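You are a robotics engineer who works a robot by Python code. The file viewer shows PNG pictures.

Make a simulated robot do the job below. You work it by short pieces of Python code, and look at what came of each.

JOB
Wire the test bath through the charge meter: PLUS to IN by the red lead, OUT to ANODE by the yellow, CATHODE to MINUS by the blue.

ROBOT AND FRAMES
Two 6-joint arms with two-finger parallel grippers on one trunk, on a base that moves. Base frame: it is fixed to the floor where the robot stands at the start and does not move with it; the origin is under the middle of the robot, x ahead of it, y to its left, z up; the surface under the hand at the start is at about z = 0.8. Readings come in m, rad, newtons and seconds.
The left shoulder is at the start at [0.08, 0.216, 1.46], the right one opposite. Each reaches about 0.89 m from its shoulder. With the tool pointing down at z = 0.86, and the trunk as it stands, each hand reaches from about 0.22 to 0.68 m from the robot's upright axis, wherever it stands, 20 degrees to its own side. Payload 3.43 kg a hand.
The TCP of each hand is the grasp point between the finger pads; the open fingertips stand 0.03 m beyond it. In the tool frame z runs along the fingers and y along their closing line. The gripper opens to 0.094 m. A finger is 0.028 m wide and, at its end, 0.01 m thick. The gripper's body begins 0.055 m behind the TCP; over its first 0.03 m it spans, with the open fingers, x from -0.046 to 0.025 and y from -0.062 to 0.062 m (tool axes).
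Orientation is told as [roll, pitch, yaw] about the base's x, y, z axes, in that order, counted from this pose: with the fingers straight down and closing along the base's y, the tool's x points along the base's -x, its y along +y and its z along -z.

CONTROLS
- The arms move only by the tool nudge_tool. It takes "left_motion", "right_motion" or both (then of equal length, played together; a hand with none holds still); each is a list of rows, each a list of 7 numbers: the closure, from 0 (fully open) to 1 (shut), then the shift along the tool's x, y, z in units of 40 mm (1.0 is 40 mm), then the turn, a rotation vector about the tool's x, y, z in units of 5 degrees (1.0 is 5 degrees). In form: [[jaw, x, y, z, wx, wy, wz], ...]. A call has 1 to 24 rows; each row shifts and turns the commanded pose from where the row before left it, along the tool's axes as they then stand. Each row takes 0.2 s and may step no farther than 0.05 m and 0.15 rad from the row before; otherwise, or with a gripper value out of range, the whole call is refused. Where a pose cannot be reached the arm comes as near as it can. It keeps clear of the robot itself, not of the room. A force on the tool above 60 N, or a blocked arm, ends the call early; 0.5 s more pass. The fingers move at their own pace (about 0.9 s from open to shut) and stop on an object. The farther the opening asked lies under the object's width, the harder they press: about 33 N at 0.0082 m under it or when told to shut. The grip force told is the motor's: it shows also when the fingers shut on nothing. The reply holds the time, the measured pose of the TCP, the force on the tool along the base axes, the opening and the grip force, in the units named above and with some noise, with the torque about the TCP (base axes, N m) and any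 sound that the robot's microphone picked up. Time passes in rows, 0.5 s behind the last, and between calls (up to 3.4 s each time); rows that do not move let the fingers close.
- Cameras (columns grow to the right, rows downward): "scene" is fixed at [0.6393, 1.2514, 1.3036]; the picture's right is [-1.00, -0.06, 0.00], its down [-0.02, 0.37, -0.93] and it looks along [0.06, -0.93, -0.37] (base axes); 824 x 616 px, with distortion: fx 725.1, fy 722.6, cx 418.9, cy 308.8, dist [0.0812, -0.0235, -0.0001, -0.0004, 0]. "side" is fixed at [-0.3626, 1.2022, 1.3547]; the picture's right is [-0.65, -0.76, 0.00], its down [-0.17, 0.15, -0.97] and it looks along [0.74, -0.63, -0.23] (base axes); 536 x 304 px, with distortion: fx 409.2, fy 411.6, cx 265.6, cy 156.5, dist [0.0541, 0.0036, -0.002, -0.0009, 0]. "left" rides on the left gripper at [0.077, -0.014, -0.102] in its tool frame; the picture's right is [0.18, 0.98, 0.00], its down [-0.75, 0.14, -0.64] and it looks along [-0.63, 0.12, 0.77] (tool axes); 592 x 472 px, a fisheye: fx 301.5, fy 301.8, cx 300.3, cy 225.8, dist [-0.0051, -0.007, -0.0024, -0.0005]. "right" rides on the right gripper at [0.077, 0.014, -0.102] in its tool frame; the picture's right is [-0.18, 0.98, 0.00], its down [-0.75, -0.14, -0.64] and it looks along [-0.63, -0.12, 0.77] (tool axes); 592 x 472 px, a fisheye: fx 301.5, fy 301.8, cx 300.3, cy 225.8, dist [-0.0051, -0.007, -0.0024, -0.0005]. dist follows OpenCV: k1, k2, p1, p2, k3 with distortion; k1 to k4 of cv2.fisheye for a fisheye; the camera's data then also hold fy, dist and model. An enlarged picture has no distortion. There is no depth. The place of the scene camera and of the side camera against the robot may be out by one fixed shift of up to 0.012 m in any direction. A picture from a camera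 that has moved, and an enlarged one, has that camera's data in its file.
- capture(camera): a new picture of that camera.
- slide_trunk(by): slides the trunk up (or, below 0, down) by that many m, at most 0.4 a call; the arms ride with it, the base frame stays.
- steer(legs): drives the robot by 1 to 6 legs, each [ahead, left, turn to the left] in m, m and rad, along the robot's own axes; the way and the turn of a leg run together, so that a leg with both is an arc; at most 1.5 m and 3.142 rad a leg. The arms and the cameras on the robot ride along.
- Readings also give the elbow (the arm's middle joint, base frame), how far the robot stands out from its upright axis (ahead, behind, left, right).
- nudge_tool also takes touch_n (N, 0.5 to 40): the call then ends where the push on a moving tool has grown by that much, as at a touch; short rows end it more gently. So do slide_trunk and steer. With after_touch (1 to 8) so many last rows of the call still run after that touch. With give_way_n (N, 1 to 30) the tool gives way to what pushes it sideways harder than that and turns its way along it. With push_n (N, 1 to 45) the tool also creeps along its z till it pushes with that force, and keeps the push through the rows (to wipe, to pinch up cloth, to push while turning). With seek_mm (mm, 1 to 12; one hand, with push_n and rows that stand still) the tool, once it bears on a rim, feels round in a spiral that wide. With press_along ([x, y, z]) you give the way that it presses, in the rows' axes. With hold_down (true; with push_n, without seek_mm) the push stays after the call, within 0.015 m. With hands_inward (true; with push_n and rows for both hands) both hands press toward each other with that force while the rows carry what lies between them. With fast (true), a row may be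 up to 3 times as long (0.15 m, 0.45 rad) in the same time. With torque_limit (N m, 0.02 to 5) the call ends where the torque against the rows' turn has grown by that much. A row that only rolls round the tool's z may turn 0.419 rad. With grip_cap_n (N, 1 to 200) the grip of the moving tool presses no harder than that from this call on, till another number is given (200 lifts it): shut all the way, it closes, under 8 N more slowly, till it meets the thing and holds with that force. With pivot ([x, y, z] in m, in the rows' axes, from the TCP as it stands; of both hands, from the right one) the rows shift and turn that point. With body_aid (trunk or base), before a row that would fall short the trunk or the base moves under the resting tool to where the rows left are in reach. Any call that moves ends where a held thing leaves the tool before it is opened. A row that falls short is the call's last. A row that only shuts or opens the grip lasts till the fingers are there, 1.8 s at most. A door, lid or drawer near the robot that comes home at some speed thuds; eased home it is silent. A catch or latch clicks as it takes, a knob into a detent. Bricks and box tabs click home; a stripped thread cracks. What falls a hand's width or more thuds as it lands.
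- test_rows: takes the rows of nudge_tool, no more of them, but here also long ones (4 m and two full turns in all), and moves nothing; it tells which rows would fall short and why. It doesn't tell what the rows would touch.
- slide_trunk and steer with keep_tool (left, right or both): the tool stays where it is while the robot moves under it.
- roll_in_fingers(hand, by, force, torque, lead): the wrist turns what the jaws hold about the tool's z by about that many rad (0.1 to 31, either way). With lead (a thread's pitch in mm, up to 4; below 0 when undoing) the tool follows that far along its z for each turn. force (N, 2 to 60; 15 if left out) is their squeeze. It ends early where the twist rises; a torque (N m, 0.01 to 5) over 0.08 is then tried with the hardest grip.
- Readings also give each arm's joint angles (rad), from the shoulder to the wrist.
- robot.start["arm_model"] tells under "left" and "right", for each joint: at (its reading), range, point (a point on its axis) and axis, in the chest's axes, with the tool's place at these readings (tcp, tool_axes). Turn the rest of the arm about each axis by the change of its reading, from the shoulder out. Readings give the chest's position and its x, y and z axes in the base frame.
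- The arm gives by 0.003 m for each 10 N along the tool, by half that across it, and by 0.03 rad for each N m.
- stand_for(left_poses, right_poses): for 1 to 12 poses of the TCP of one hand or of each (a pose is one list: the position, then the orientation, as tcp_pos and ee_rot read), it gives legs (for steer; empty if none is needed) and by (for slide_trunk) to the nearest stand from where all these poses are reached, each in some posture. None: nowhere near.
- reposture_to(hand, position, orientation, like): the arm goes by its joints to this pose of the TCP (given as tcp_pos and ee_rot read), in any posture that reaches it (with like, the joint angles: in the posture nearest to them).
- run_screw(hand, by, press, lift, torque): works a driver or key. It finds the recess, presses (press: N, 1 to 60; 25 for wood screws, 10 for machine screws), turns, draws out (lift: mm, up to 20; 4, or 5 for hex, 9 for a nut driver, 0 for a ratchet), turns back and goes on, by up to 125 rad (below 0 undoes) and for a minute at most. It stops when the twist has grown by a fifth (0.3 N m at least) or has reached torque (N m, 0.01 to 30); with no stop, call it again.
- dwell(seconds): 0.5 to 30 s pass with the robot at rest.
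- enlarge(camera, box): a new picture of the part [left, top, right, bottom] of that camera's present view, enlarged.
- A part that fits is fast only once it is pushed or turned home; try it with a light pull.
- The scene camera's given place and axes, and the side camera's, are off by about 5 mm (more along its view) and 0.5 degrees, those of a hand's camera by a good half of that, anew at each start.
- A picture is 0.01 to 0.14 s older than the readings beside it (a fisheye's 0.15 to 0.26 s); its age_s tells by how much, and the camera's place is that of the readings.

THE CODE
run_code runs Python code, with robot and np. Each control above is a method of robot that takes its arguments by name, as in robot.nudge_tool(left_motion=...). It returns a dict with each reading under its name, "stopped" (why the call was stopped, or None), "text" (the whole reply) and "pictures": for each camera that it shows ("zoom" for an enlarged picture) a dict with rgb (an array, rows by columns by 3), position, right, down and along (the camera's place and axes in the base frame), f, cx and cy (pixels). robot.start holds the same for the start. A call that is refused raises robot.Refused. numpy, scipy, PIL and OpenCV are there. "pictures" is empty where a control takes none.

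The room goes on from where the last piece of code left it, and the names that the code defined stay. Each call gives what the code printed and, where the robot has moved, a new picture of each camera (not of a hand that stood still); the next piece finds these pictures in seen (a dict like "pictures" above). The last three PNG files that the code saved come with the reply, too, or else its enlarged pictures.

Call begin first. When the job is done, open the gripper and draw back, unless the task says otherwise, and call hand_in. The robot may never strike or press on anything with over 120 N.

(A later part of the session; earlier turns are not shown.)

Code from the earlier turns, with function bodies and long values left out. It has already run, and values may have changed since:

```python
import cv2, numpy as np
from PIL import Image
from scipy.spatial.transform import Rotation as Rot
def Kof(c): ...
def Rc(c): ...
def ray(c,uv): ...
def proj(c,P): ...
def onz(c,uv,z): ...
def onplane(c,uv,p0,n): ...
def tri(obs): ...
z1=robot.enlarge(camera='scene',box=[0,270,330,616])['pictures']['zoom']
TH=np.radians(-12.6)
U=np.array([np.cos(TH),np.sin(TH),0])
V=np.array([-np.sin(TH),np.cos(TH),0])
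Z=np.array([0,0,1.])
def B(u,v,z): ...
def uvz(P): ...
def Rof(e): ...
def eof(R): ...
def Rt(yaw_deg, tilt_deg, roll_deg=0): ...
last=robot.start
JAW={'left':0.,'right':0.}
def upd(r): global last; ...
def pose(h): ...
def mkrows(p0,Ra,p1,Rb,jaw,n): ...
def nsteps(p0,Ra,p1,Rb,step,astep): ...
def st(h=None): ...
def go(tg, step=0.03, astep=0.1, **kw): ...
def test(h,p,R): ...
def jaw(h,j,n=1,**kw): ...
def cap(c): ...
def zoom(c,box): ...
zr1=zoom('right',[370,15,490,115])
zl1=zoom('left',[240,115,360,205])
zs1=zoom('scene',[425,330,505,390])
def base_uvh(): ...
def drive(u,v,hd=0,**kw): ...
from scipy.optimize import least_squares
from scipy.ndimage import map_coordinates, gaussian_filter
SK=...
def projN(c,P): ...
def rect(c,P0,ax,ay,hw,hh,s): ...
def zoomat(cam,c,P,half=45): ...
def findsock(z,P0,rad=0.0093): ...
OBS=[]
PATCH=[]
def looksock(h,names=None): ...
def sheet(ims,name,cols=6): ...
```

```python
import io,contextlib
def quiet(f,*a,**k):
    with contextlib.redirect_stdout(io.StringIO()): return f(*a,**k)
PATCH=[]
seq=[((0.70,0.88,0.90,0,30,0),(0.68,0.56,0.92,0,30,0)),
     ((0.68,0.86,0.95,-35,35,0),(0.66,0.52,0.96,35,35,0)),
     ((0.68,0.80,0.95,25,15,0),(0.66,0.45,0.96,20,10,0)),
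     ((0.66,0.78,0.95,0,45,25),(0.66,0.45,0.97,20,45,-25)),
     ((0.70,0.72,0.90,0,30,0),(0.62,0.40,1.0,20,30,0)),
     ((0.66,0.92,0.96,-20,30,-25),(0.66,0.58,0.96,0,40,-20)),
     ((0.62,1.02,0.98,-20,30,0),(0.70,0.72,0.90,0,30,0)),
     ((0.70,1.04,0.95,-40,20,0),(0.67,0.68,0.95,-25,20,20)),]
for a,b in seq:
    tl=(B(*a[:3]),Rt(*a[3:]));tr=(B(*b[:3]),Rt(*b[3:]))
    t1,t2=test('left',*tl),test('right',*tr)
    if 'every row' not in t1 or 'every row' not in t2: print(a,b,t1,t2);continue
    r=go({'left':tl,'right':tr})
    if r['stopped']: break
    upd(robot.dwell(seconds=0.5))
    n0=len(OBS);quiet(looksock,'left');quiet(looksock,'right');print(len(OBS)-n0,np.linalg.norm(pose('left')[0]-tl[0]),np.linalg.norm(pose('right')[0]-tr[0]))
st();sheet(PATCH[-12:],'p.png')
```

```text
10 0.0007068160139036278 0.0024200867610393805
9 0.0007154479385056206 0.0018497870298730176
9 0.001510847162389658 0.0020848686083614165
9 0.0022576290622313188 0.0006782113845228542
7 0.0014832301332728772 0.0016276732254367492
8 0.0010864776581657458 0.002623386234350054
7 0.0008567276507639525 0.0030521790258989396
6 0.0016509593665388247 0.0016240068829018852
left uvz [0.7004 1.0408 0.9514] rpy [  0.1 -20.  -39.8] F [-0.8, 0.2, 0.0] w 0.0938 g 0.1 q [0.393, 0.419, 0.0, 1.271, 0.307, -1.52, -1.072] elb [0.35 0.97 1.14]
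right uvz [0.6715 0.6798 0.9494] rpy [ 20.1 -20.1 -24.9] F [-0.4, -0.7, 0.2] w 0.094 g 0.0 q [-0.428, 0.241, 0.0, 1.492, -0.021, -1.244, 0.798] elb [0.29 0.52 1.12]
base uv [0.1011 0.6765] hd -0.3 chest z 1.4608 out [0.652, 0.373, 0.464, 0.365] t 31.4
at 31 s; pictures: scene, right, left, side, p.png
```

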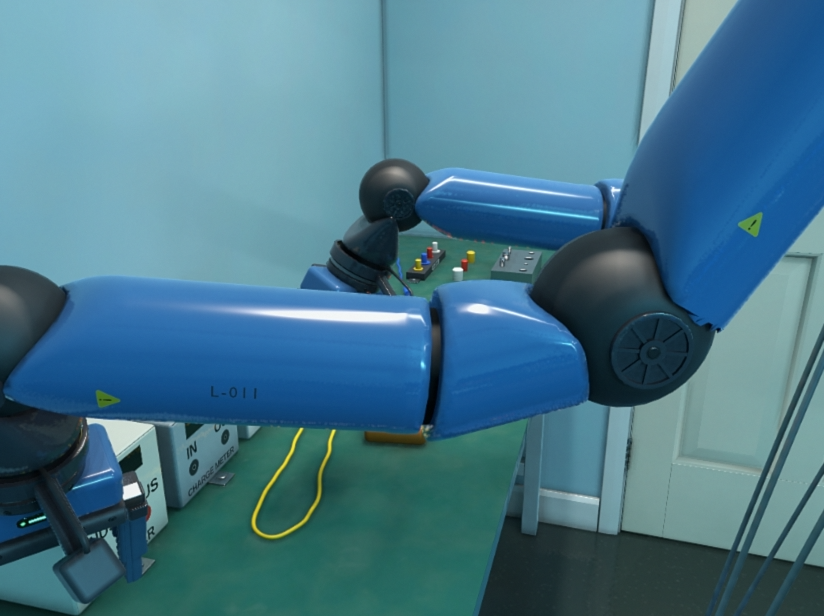

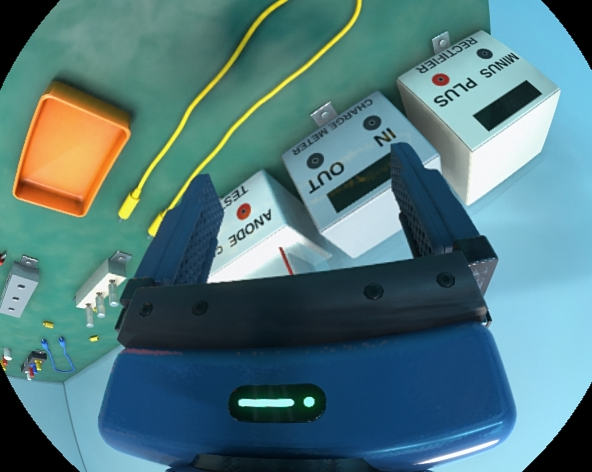

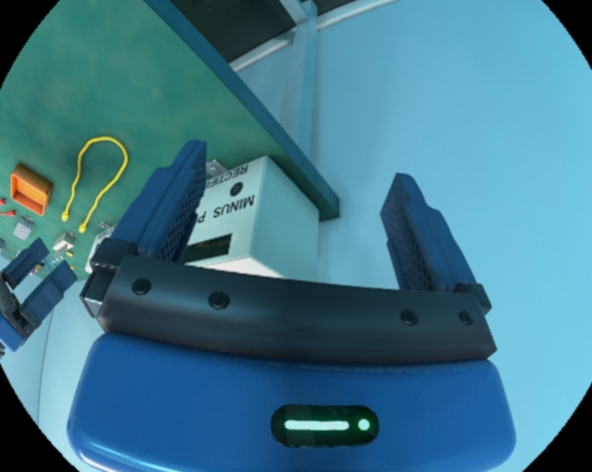

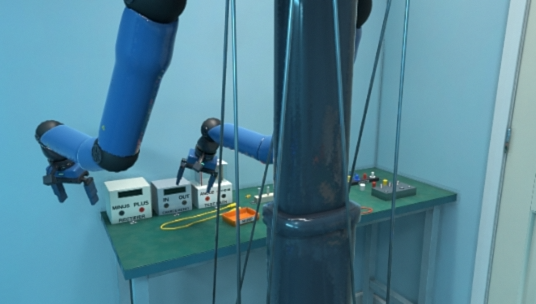

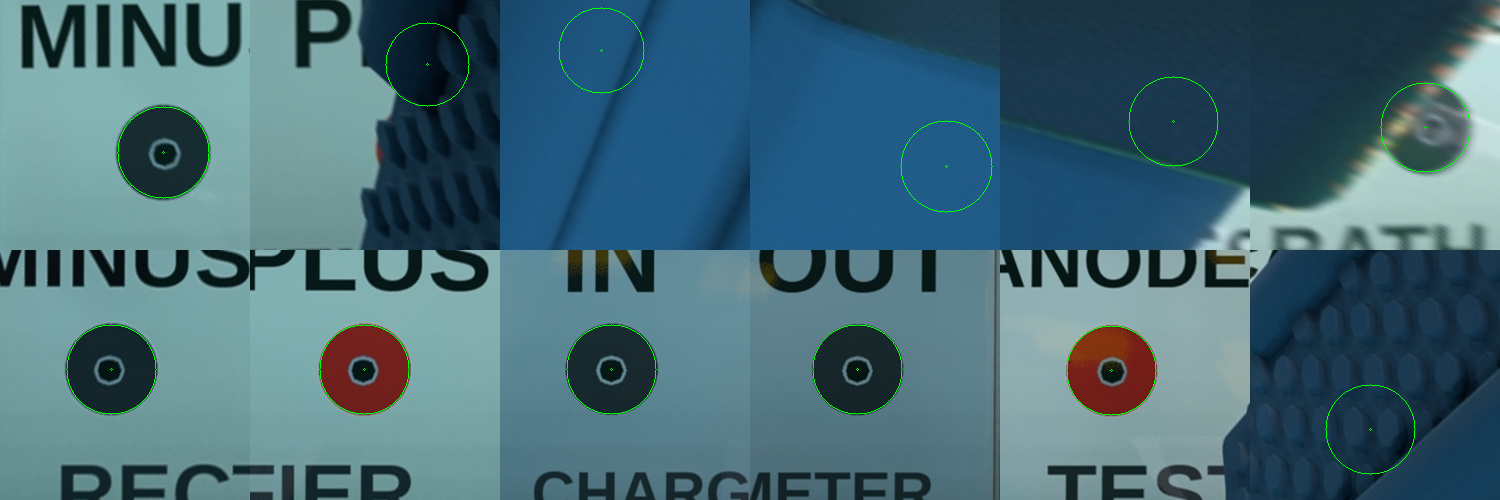

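```python
for i in range(3):
    r=robot.capture(camera='right');print(r['pictures']['right']['position'],r['pictures']['right']['along'],r.get('right_tcp_pos'))
names=list(SK)
views=sorted({(o['h'],o['view']) for o in OBS})
def unpack(x):
    return {'left':x[0:6],'right':x[6:12]},dict(zip(names,x[12:30].reshape(6,3))),dict(zip(views,x[30:].reshape(-1,6)))
def res(x,sp=0.0004,sa=0.0015):
    he,sk,vw=unpack(x);out=[]
    for o in OBS:
        e=he[o['h']]+vw[(o['h'],o['view'])]
        pos=o['pos']+o['R']@e[:3];R=o['R']@Rot.from_rotvec(e[3:]).as_matrix()
        q=R.T@(sk[o['n']]-pos);q/=np.linalg.norm(q)
        out+=list((q-o['d'])/0.0006)
    for h in he: out+=list(he[h][:3]/0.003)+list(he[h][3:]/0.006)
    for v in vw: out+=list(vw[v][:3]/sp)+list(vw[v][3:]/sa)
    return np.array(out)
x0=np.concatenate([np.zeros(12),np.concatenate([SK[n] for n in names]),np.zeros(6*len(views))])
f=least_squares(res,x0,loss='soft_l1')
he,sk,vw=unpack(f.x);sd_=np.sqrt(np.diag(np.linalg.inv(f.jac.T@f.jac)))
print(he);print(sd_[:18])
for n in names: print(n,uvz(sk[n]))
print('rms',np.sqrt(np.mean(f.fun[:3*len(OBS)]**2)))
for v in vw: print(v,(vw[v]*1000).round(1))
```

```text
[0.7074 0.5676 1.0188] [ 0.7678 -0.4021 -0.4988] None
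[0.7074 0.5676 1.0188] [ 0.7678 -0.4021 -0.4988] None
[0.7074 0.5676 1.0188] [ 0.7678 -0.4021 -0.4988] None
{'left': array([ 0.0006,  0.0005,  0.    , -0.001 ,  0.    ,  0.0021]), 'right': array([-0.002 ,  0.0012, -0.0062, -0.0013, -0.001 , -0.007 ])}
[0.0007 0.001  0.0007 0.0018 0.0017 0.0019 0.0008 0.001  0.0008 0.0023 0.0017 0.0018 0.0006 0.0007 0.001  0.0006 0.0006 0.001 ]
MINUS [0.7835 0.9062 0.836 ]
PLUS [0.7839 0.8399 0.8362]
IN [0.7844 0.7538 0.8364]
OUT [0.7849 0.6875 0.8365]
ANODE [0.7855 0.5984 0.8366]
CATH [0.7859 0.5323 0.8368]
rms 0.23599308382938528
('left', 11.4) [-1.5  0.1 -0.  -0.7 -2.8  1.2]
('left', 14.0) [ 0.8  0.3  0.1 -0.9  1.2 -0.2]
('left', 16.6) [-0.1  0.3 -0.1 -1.1 -0.2 -0.5]
('left', 19.8) [ 0.2 -0.5 -0.   1.5  0.4  1. ]
('left', 22.2) [-0.8 -0.2  1.5  0.2 -0.6 -1. ]
('left', 24.4) [ 0.2  0.1 -0.3 -0.3  0.8 -0.3]
('left', 27.0) [ 0.4 -0.  -0.1  0.4  0.8  0.3]
('left', 29.3) [ 0.1 -0.2 -0.   0.9  0.6  0. ]
('left', 31.4) [-0.3 -0.  -0.1  0.1 -2.  -0.1]
('right', 11.4) [-1.2  0.4 -0.5 -0.7 -0.1  1.4]
('right', 14.0) [ 0.1  0.4  0.2 -1.9 -0.1 -0. ]
('right', 16.6) [-0.3 -0.2 -0.3  1.  -0.3  0.3]
('right', 19.8) [ 0.2  0.2 -0.2 -0.7  2.7 -0.4]
('right', 22.2) [ 0.9 -0.2  0.1  0.7 -0.4  0.5]
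('right', 24.4) [ 0.2 -0.1 -0.1  0.5  2.   0. ]
('right', 27.0) [-0.2 -0.1  0.3 -0.  -1.7 -0.9]
('right', 29.3) [ 0.2 -0.   1.1 -0.2  0.2 -0.8]
('right', 31.4) [-0.3 -0.1 -0.2  0.8 -1.  -0.2]
at 31 s; pictures: none, as the robot has not moved
```

```python
HE={h:he[h].copy() for h in he};SK={n:sk[n].copy() for n in names}
def fix(c,h):
    if c is None or c.get('fixed') or h not in HE: return c
    c=dict(c);R=Rc(c);e=HE[h];c['position']=np.array(c['position'])+R@e[:3];R=R@Rot.from_rotvec(e[3:]).as_matrix()
    c['right'],c['down'],c['along']=R[:,0],R[:,1],R[:,2];c['fixed']=True;return c
def cap(c): return fix(robot.capture(camera=c)['pictures'][c],c)
def zoom(c,box): return fix(robot.enlarge(camera=c,box=[int(round(b)) for b in box])['pictures']['zoom'],c)
# table height from the meter's foot
zl=fix(zl1,'left')
for uv in [(100,165),(540,240)]: print('foot',uvz(onplane(zl,uv,SK['IN'],U)))
zr=fix(zr1,'right')
for z in (0.805,0.808):
    for n,uv in [('tip',(400,303)),('side1',(364,264)),('side2',(340,321)),('rear1',(256,240)),('rear2',(234,297)),('boot',(208,261)),('tipB',(256,472)),('bootB',(83,436))]:
        print(z,n,uvz(onz(zr,uv,z)))
go({'left':(B(0.60,0.95,1.02),Rt(0,30)),'right':(B(0.56,0.50,1.0),Rt(0,20))})
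drive(0.05,0.30);st()
```

```text
foot [0.7844 0.6614 0.8031]
foot [0.7844 0.7784 0.8022]
0.805 tip [0.5708 0.3884 0.805 ]
0.805 side1 [0.5602 0.3769 0.805 ]
0.805 side2 [0.5722 0.3735 0.805 ]
0.805 rear1 [0.5501 0.3483 0.805 ]
0.805 rear2 [0.5616 0.3445 0.805 ]
0.805 boot [0.5524 0.3367 0.805 ]
0.805 tipB [0.6073 0.3574 0.805 ]
0.805 bootB [0.5884 0.3062 0.805 ]
0.808 tip [0.5703 0.3867 0.808 ]
0.808 side1 [0.5598 0.3753 0.808 ]
0.808 side2 [0.5716 0.372  0.808 ]
0.808 rear1 [0.5497 0.347  0.808 ]
0.808 rear2 [0.5611 0.3433 0.808 ]
0.808 boot [0.552  0.3356 0.808 ]
0.808 tipB [0.6064 0.3561 0.808 ]
0.808 bootB [0.5876 0.3054 0.808 ]
left uvz [0.5466 0.5686 1.018 ] rpy [ -0.2 -30.1  -0.7] F [0.0, -0.5, 0.0] w 0.0938 g 0.1 q [0.183, -0.059, 0.0, 2.066, 0.094, -1.489, -0.168] elb [0.14 0.52 1.1 ]
right uvz [0.5049 0.1209 1.0003] rpy [  0.1 -19.9  -0.3] F [-0.3, 0.8, 0.3] w 0.094 g 0.0 q [-0.124, -0.08, 0.0, 2.08, -0.037, -1.658, 0.108] elb [0.13 0.08 1.1 ]
base uv [0.0479 0.3014] hd -0.5 chest z 1.4602 out [0.524, 0.344, 0.34, 0.351] t 36.5
at 36 s; pictures: scene, right, left, side
```

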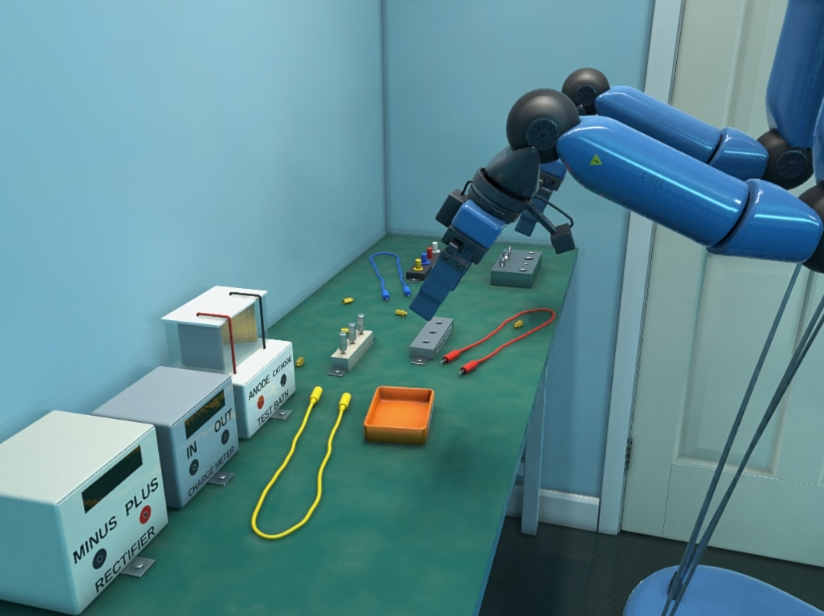

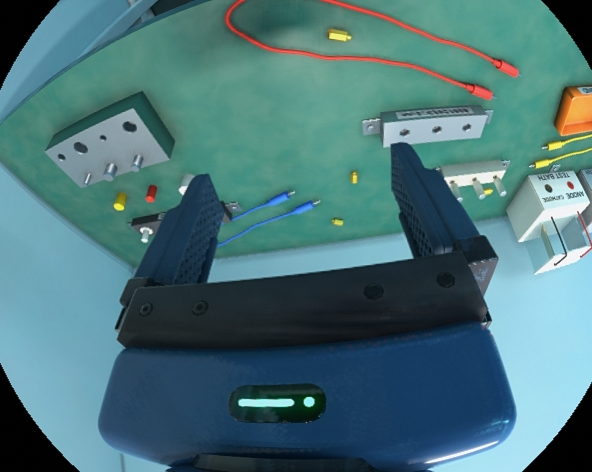

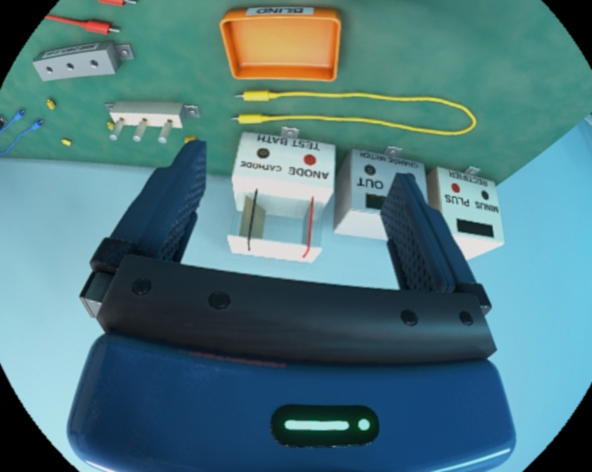

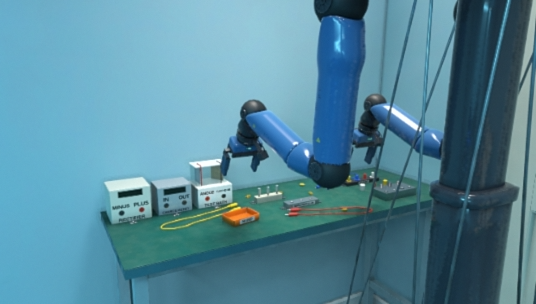

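```python
def grid(im,s,hw,hh,stepmm=10,lab=True,x0=0,y0=0):
    im=im.copy();H,W=im.shape[:2];ov=im.copy()
    for k in range(-100,101):
        x=int(round((W-1)/2+k*stepmm/1000*s));y=int(round((H-1)/2+k*stepmm/1000*s))
        if 0<=x<W:
            cv2.line(ov,(x,0),(x,H),(255,255,0) if k else (255,0,255),1)
            if lab and k%2==0: cv2.putText(im,str(int(round(x0+k*stepmm))),(x+2,12),0,0.4,(255,255,255),1);cv2.putText(ov,str(int(round(x0+k*stepmm))),(x+2,12),0,0.4,(255,255,255),1)
        if 0<=y<H:
            cv2.line(ov,(0,y),(W,y),(255,255,0) if k else (255,0,255),1)
            if lab and k%2==0: cv2.putText(im,str(int(round(y0+k*stepmm))),(2,y-2),0,0.4,(255,255,255),1);cv2.putText(ov,str(int(round(y0+k*stepmm))),(2,y-2),0,0.4,(255,255,255),1)
    return cv2.addWeighted(im,0.7,ov,0.3,0)
upd(robot.dwell(seconds=0.5))
zz=zoom('scene',[380,150,620,330]);p,R=pose('left')
im=rect(zz,p+R[:,1]*0.05-R[:,2]*0.06,R[:,0],R[:,2],0.11,0.11,4000)
Image.fromarray(grid(im,4000,.11,.11,y0=-60)).save('g.png')
cl=cap('left')
im=rect(cl,B(.785,.72,.88),-V,-Z,0.26,0.1,2500)
Image.fromarray(grid(im,2500,.26,.1)).save('f.png')
im=rect(z1,B(.79,.72,.88),-V,-Z,0.26,0.1,2500)
Image.fromarray(grid(im,2500,.26,.1)).save('f2.png')
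```

```text
at 37 s; pictures: scene, side, g.png, f.png, f2.png
```

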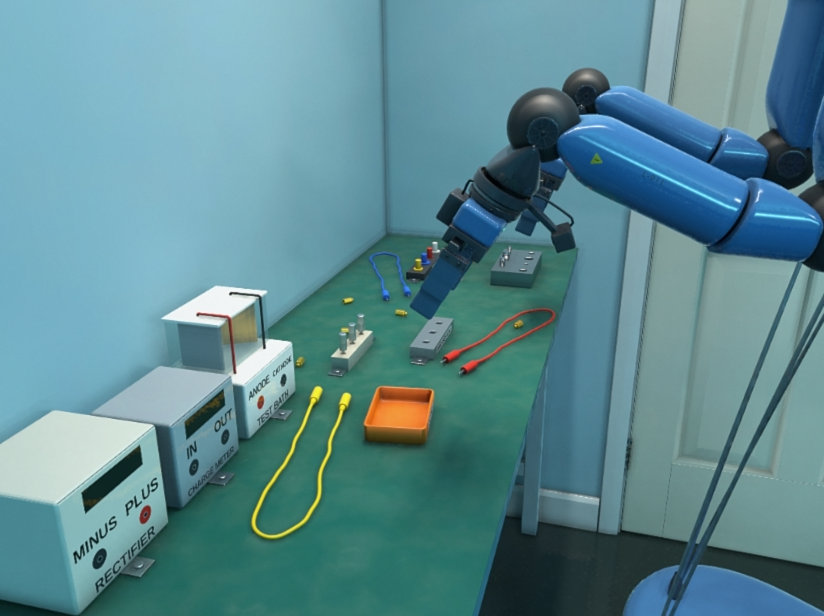

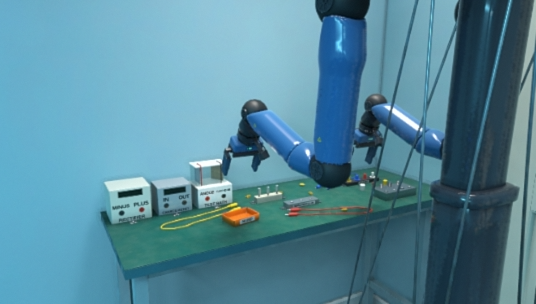

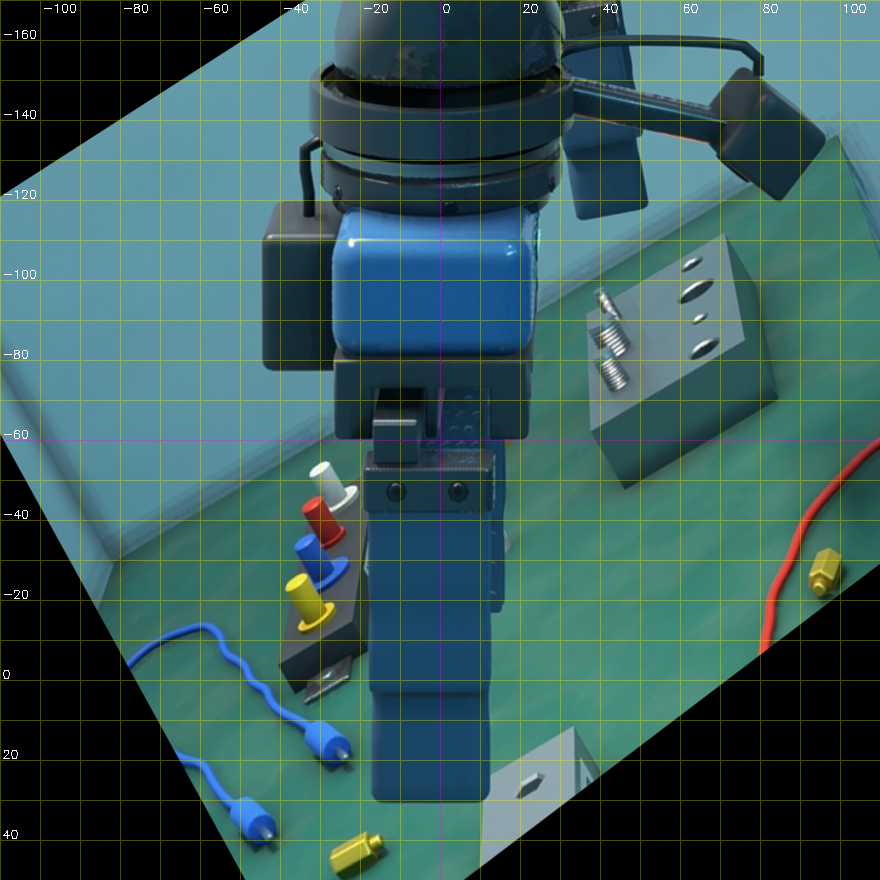

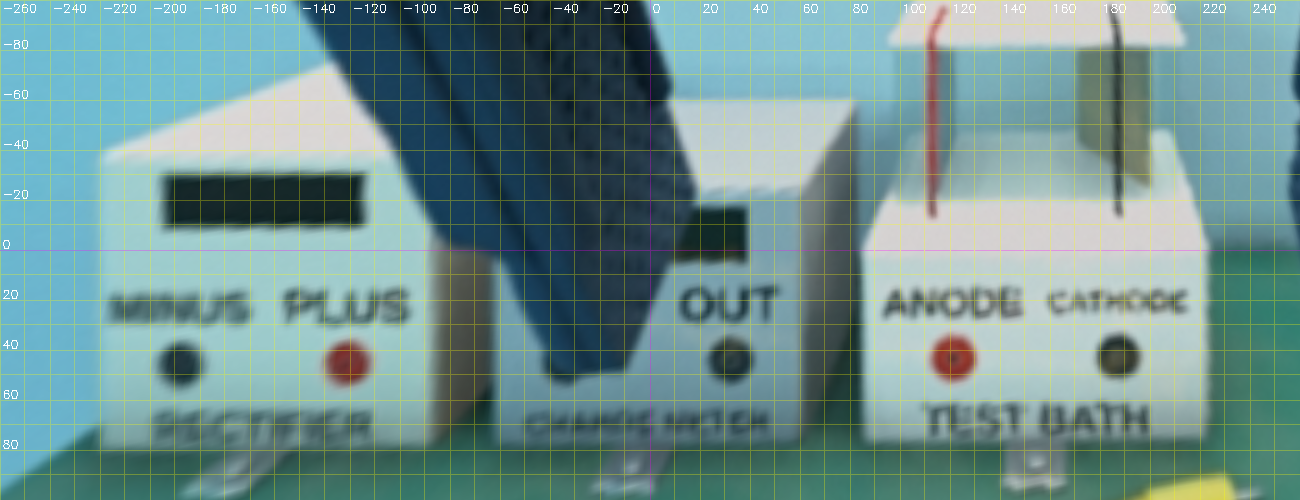

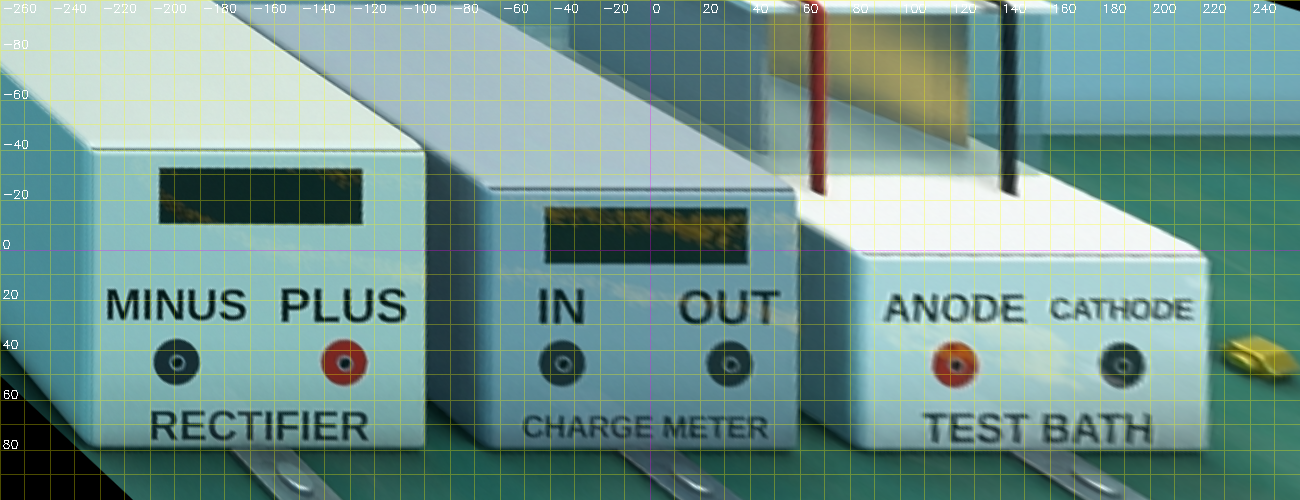

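```python
TILT=12
tl=(B(0.545,0.33,0.93),Rt(70,TILT));tr=(B(0.50,-0.05,1.03),Rt(20,10))
print(test('left',*tl));print(test('right',*tr))
go({'right':tr});go({'left':tl});upd(robot.dwell(seconds=0.5));st()
def ortho(c,u,v,hu,hv,s,z=0.806,stepmm=10):
    # picture: up = +u, left = +v ; labels: x = -v mm, y = -u mm
    im=rect(c,B(u,v,z),-V,-U,hv,hu,s)
    return grid(im,s,hv,hu,stepmm,x0=-v*1000,y0=-u*1000)
cr=cap('right');cl=cap('left')
Image.fromarray(ortho(cr,0.68,0.10,0.26,0.40,1700,stepmm=20)).save('o1.png')
zl=zoomat('left',cl,B(0.58,0.345,0.806),75)
Image.fromarray(ortho(zl,0.58,0.34,0.07,0.07,6000)).save('o2.png')
```

```text
every row is in reach
every row is in reach
left uvz [0.5475 0.3293 0.929 ] rpy [ -0.2 -12.1  70.2] F [0.2, -0.1, 0.3] w 0.0938 g 0.0 q [-0.497, 0.295, 0.0, 1.41, -0.209, -1.737, 1.703] elb [0.25 0.45 1.13]
right uvz [ 0.5009 -0.0499  1.0294] rpy [  0.1 -10.   20.2] F [0.3, 0.3, -0.3] w 0.094 g 0.1 q [0.393, 0.117, 0.0, 1.983, 0.131, -1.97, -0.698] elb [0.2  0.05 1.1 ]
base uv [0.0478 0.3012] hd -0.6 chest z 1.461 out [0.563, 0.344, 0.341, 0.412] t 42.3
at 42 s; pictures: scene, right, left, side, o1.png, o2.png
```

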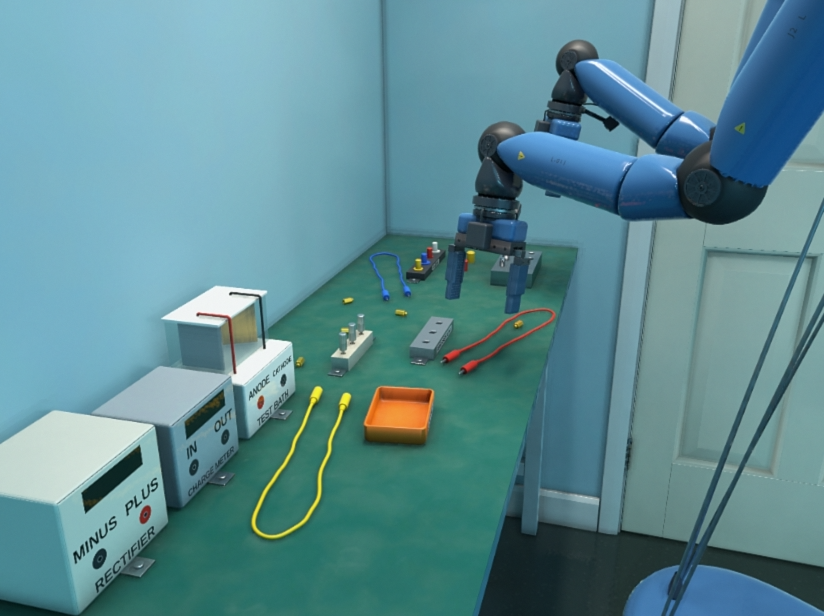

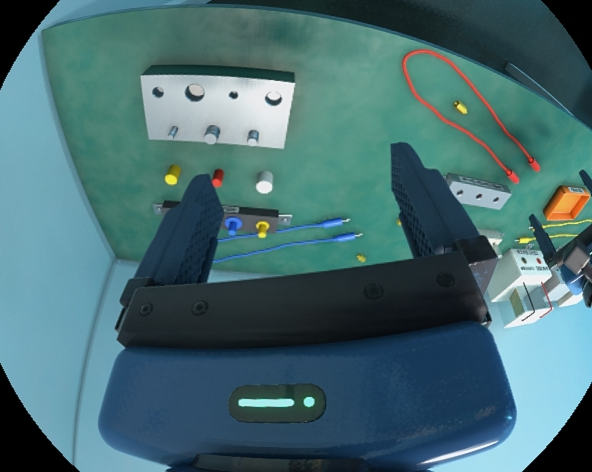

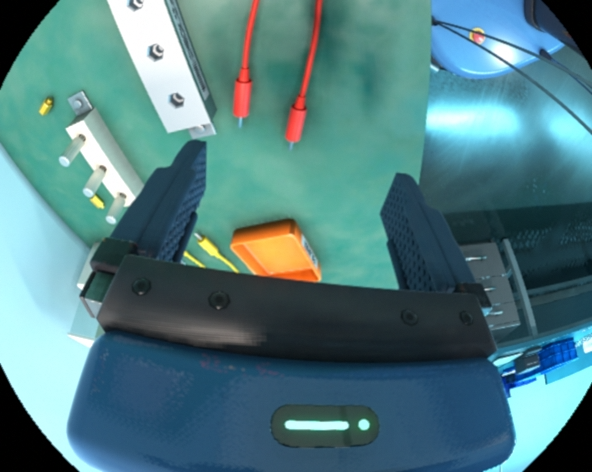

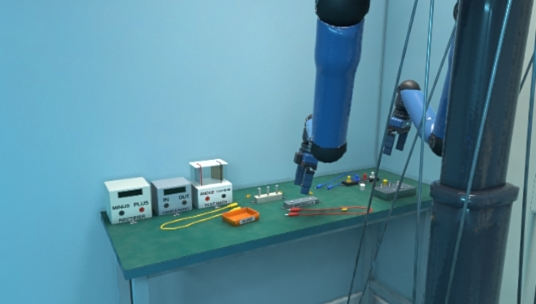

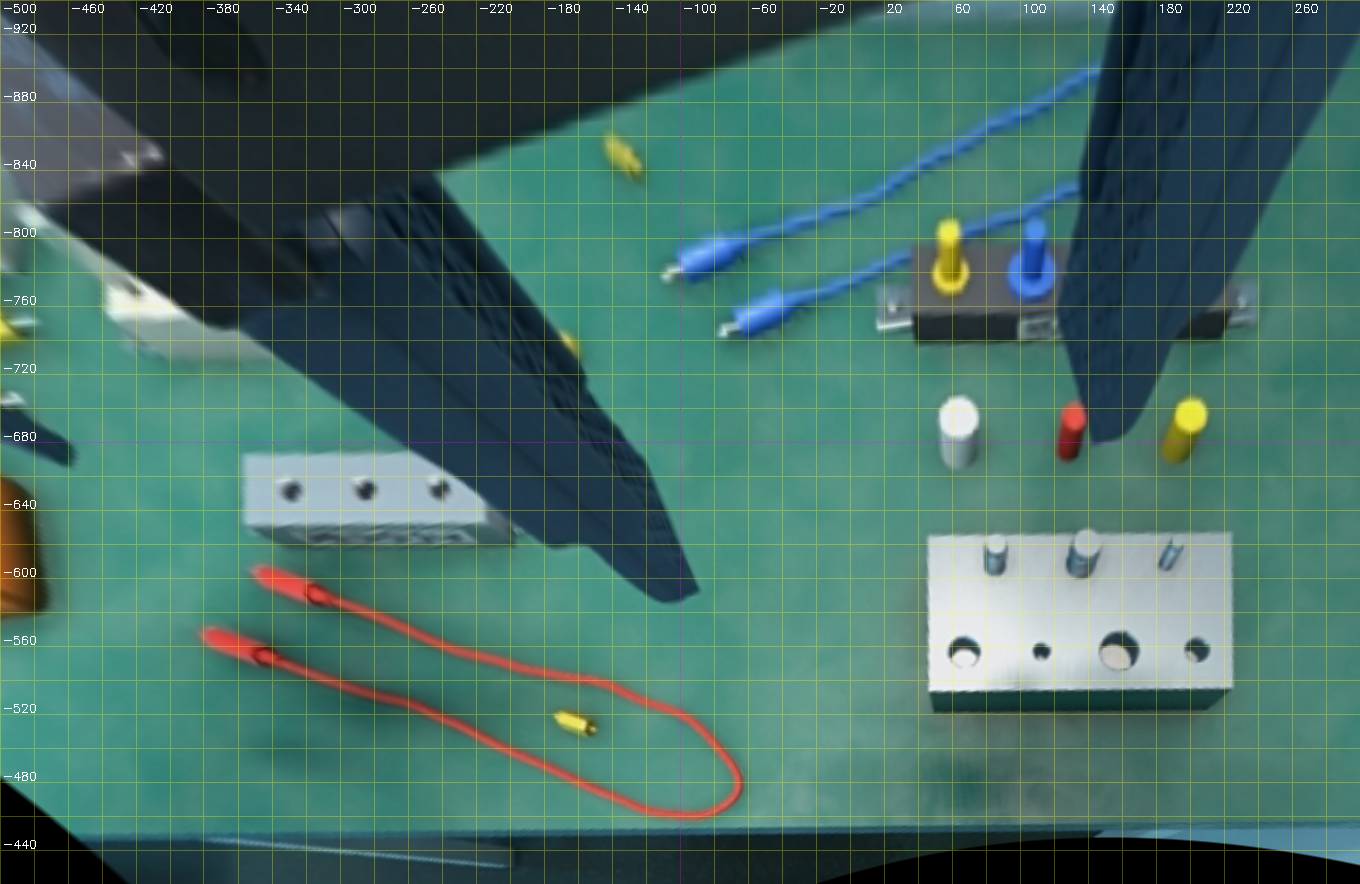

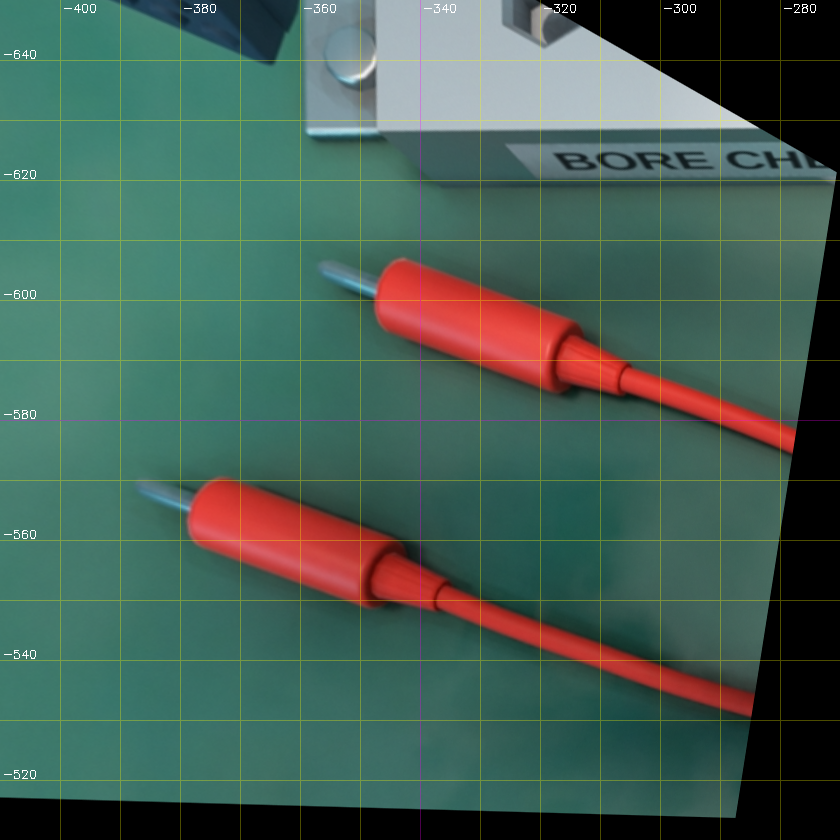

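```python
def jw(w): return float(np.clip(1-w/0.094,0,1))
def dirv(yaw): return U*np.cos(np.radians(yaw))+V*np.sin(np.radians(yaw))
def grasp_pose(c_uv,yaw,ztip,back=0.002,tilt=TILT):
    R=Rt(yaw,tilt);tip=B(c_uv[0],c_uv[1],ztip)-dirv(yaw)*back
    return tip-R[:,2]*0.03,R
def mpose(h,n=4):
    ps=[];es=[]
    for i in range(n):
        upd(robot.dwell(seconds=0.5));p,R=pose(h);ps.append(p);es.append(R)
    p=np.mean(ps,0);R=Rot.from_matrix(es).mean().as_matrix()
    last[h+'_tcp_pos']=list(p);last[h+'_ee_rot']=list(eof(R))
    return p,R
def px2uv(px,u,v,hu,hv,s): return np.array([u+hu-(px[1]+.5)/s,v+hv-(px[0]+.5)/s])
jaw('left',jw(0.032))
mpose('left',3)
p,R=grasp_pose((0.5597,0.3604),69.8,0.825)
go({'left':(p,R)});mpose('left',3);st('left');print(uvz(p))
cl=cap('left');zl=zoomat('left',cl,B(0.56,0.36,0.806),70)
Image.fromarray(zl['rgb']).save('z.png')
Image.fromarray(ortho(zl,0.56,0.36,0.05,0.05,8000)).save('o2.png')
```

```text
left uvz [0.5545 0.3542 0.8555] rpy [ -0.  -11.6  69.8] F [0.1, 0.1, 0.4] w 0.0323 g 0.1 q [-0.445, 0.307, 0.0, 1.159, -0.202, -1.489, 1.693] elb [0.26 0.45 1.13]
[0.5569 0.3527 0.8543]
at 47 s; pictures: scene, left, side, z.png, o2.png
```

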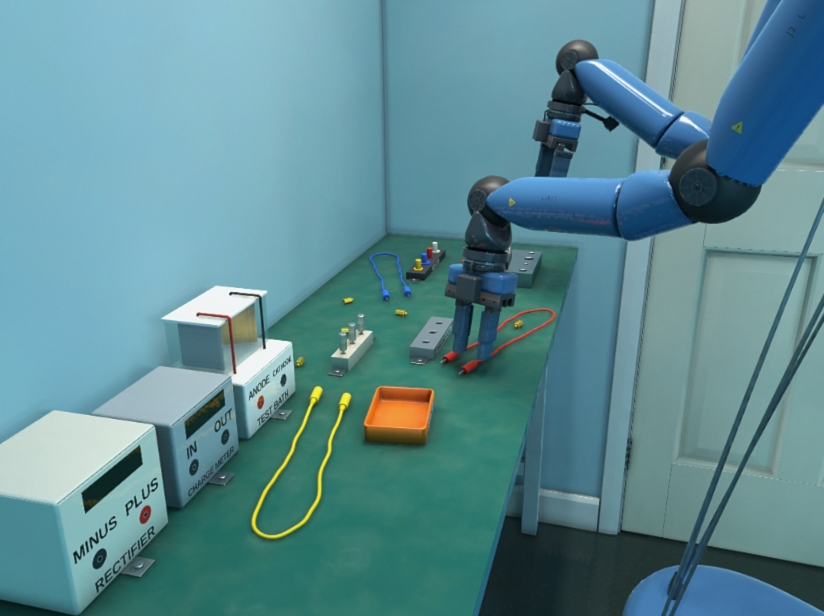

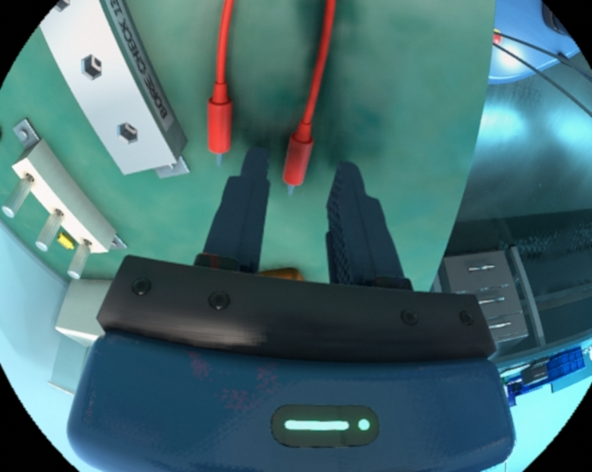

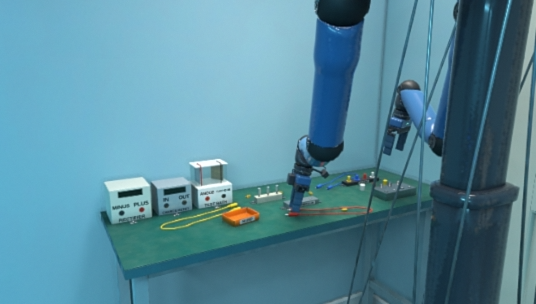

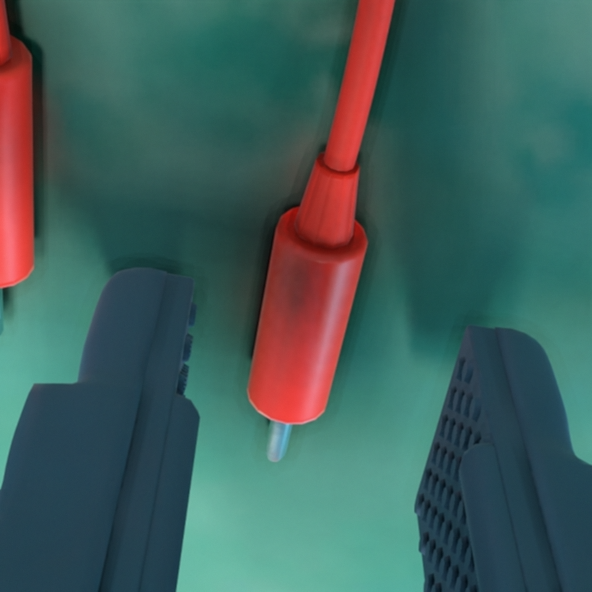

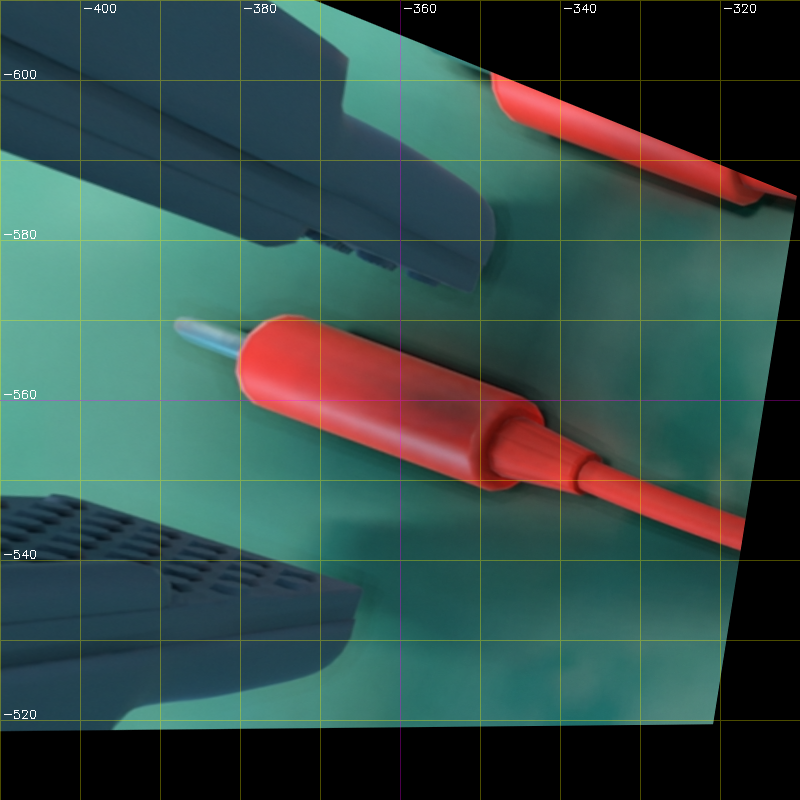

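```python
def settle(h,p,R,tol=0.0007,n=3,**kw):
    for i in range(n):
        r=go({h:(p,R)},**kw)
        if r['stopped']: return r
        pm,Rm=mpose(h,3)
        e=np.linalg.norm(pm-p);a=Rot.from_matrix(Rm.T@R).magnitude()
        if e<tol and a<0.006: break
    print(h,'err mm',(uvz(pm-p)*1000).round(1),'deg',round(np.degrees(a),2));return r
def shift(h,d,step=0.03,**kw):
    p,R=pose(h);return go({h:(p+d,R)},step=step,**kw)
def lowcorner(h):
    p,R=pose(h);return uvz(p+R@np.array([0.014,0,0.03]))
p,R=grasp_pose((0.5597,0.3604),69.8,0.815)
settle('left',p,R)
r=shift('left',-Z*0.016,step=0.001,touch_n=3)
print(r['text']);mpose('left',3);print(lowcorner('left'));st('left')
```

```text
left err mm [1.8 1.7 0.9] deg 0.27
STOP: stopped in row 17 (left hand): the force on the tool changed by as much as was asked; the commanded pose now lies on the row's line, as far along as the tool got
time_s: 57.7
left_tcp_pos: [0.6237, 0.2248, 0.8324]
left_ee_rot: [-0.001, -0.205, 1.0]
left_force: [0.4, 0.6, 0.6]
left_moment: [0.03, 0.02, -0.02]
left_width: 0.0324
left_grasp_force: 0.1
left_joint angles: [-0.436, 0.335, 0.0, 1.045, -0.206, -1.403, 1.702]
left_elbow: [0.3595, 0.3791, 1.129]
right_tcp_pos: [0.4778, -0.1578, 1.0295]
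right_ee_rot: [0.002, -0.174, 0.133]
right_force: [0.8, 0.4, 0.1]
right_moment: [0.0, -0.02, -0.02]
right_width: 0.094
right_grasp_force: 0.0
right_joint angles: [0.393, 0.117, 0.0, 1.983, 0.131, -1.97, -0.698]
right_elbow: [0.2049, 0.0077, 1.1026]
left joints allow a turn about the tool's z of: [4.712, -1.222]
trunk travel left (down, up): [-0.791, 0.049]
robot x, y, heading: [0.1124, 0.2834, -0.23]
stands out: [0.56, 0.344, 0.341, 0.412]
chest position: [0.1114, 0.2825, 1.4591]
chest axes: [[0.9734, -0.2292, -0.0001], [0.2292, 0.9734, 0.0001], [0.0001, -0.0001, 1.0]]
stopped in row 17 (left hand): the force on the tool changed by as much as was asked; the commanded pose now lies on the row's line, as far along as the tool got
[0.5571 0.3482 0.8002]
left uvz [0.5597 0.3554 0.8324] rpy [ -0.1 -11.7  69.9] F [0.9, 0.4, 1.8] w 0.0324 g 0.2 q [-0.436, 0.335, 0.0, 1.044, -0.206, -1.403, 1.702] elb [0.27 0.45 1.13]
at 59 s; pictures: scene, left, side
```

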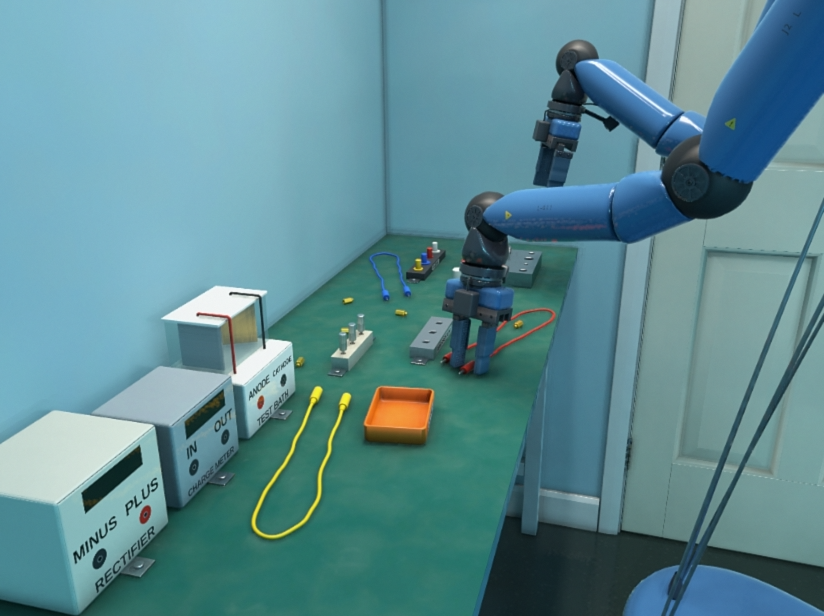

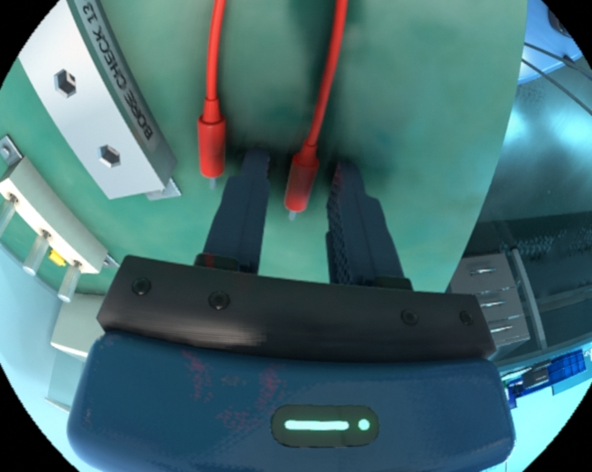

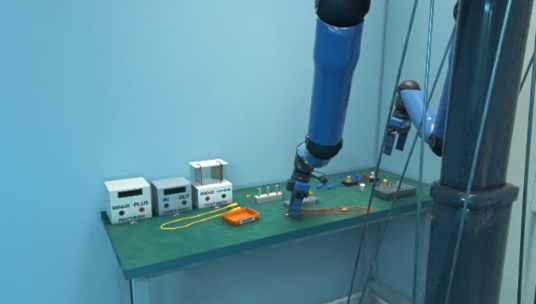

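```python
def step(h,d,n=1,**kw):
    p,R=pose(h);row=[JAW[h]]+list(map(float,R.T@np.array(d)/n/0.04))+[0,0,0]
    r=upd(robot.nudge_tool(**{h+'_motion':[row]*n},**kw))
    if r['stopped']: print('STOP',r['stopped'])
    return r
step('left',Z*0.003)
p0,_=mpose('left',6);print(uvz(p0))
for d in [(-1,0,0),(-1,0,0),(-1,0,0),(-1,0,0),(1,0,0),(1,0,0),(0,-1,0),(0,-1,0),(0,-1,0),(0,-1,0),(0,1,0),(0,1,0)]:
    step('left',B(*d)*0.001);p1,R1=mpose('left',6);print(d,(uvz(p1-p0)*1000).round(1),np.degrees(eof(R1)).round(2),last['left_joint angles'])
```

```text
[0.5583 0.3559 0.834 ]
(-1, 0, 0) [-0.5 -1.1  0.9] [ -0.06 -11.75  57.3 ] [-0.438, 0.33, 0.0, 1.065, -0.206, -1.415, 1.702]
(-1, 0, 0) [-1.5 -1.9  0.7] [ -0.06 -11.75  57.3 ] [-0.44, 0.328, 0.0, 1.066, -0.206, -1.417, 1.703]
(-1, 0, 0) [-3.3 -1.6  1.3] [ -0.06 -11.75  57.3 ] [-0.442, 0.326, 0.0, 1.068, -0.204, -1.417, 1.705]
(-1, 0, 0) [-3.6  0.1  1.8] [ -0.06 -11.75  57.3 ] [-0.442, 0.321, 0.0, 1.077, -0.204, -1.421, 1.703]
(1, 0, 0) [-3.6  0.1  1.8] [ -0.06 -11.75  57.3 ] [-0.442, 0.321, 0.0, 1.077, -0.204, -1.421, 1.703]
(1, 0, 0) [-2.2 -1.9  0.7] [ -0.06 -11.75  57.3 ] [-0.442, 0.326, 0.0, 1.068, -0.204, -1.417, 1.703]
(0, -1, 0) [-2.2 -1.9  0.7] [ -0.06 -11.75  57.3 ] [-0.442, 0.326, 0.0, 1.068, -0.204, -1.417, 1.703]
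(0, -1, 0) [-2.2 -3.8  1. ] [ -0.06 -11.75  57.3 ] [-0.443, 0.33, 0.0, 1.061, -0.204, -1.415, 1.707]
(0, -1, 0) [-1.9 -3.5  0.7] [ -0.06 -11.75  57.3 ] [-0.447, 0.33, 0.0, 1.065, -0.204, -1.419, 1.709]
(0, -1, 0) [-1.9 -5.7  0.5] [ -0.06 -11.75  57.3 ] [-0.447, 0.333, 0.0, 1.059, -0.204, -1.415, 1.71]
(0, 1, 0) [-2.6 -4.2  0.2] [ -0.06 -11.75  57.3 ] [-0.445, 0.332, 0.0, 1.059, -0.204, -1.415, 1.709]
(0, 1, 0) [-2.2 -3.3  0. ] [ -0.06 -11.75  57.3 ] [-0.443, 0.328, 0.0, 1.065, -0.204, -1.417, 1.707]
at 105 s; pictures: scene, left, side
```

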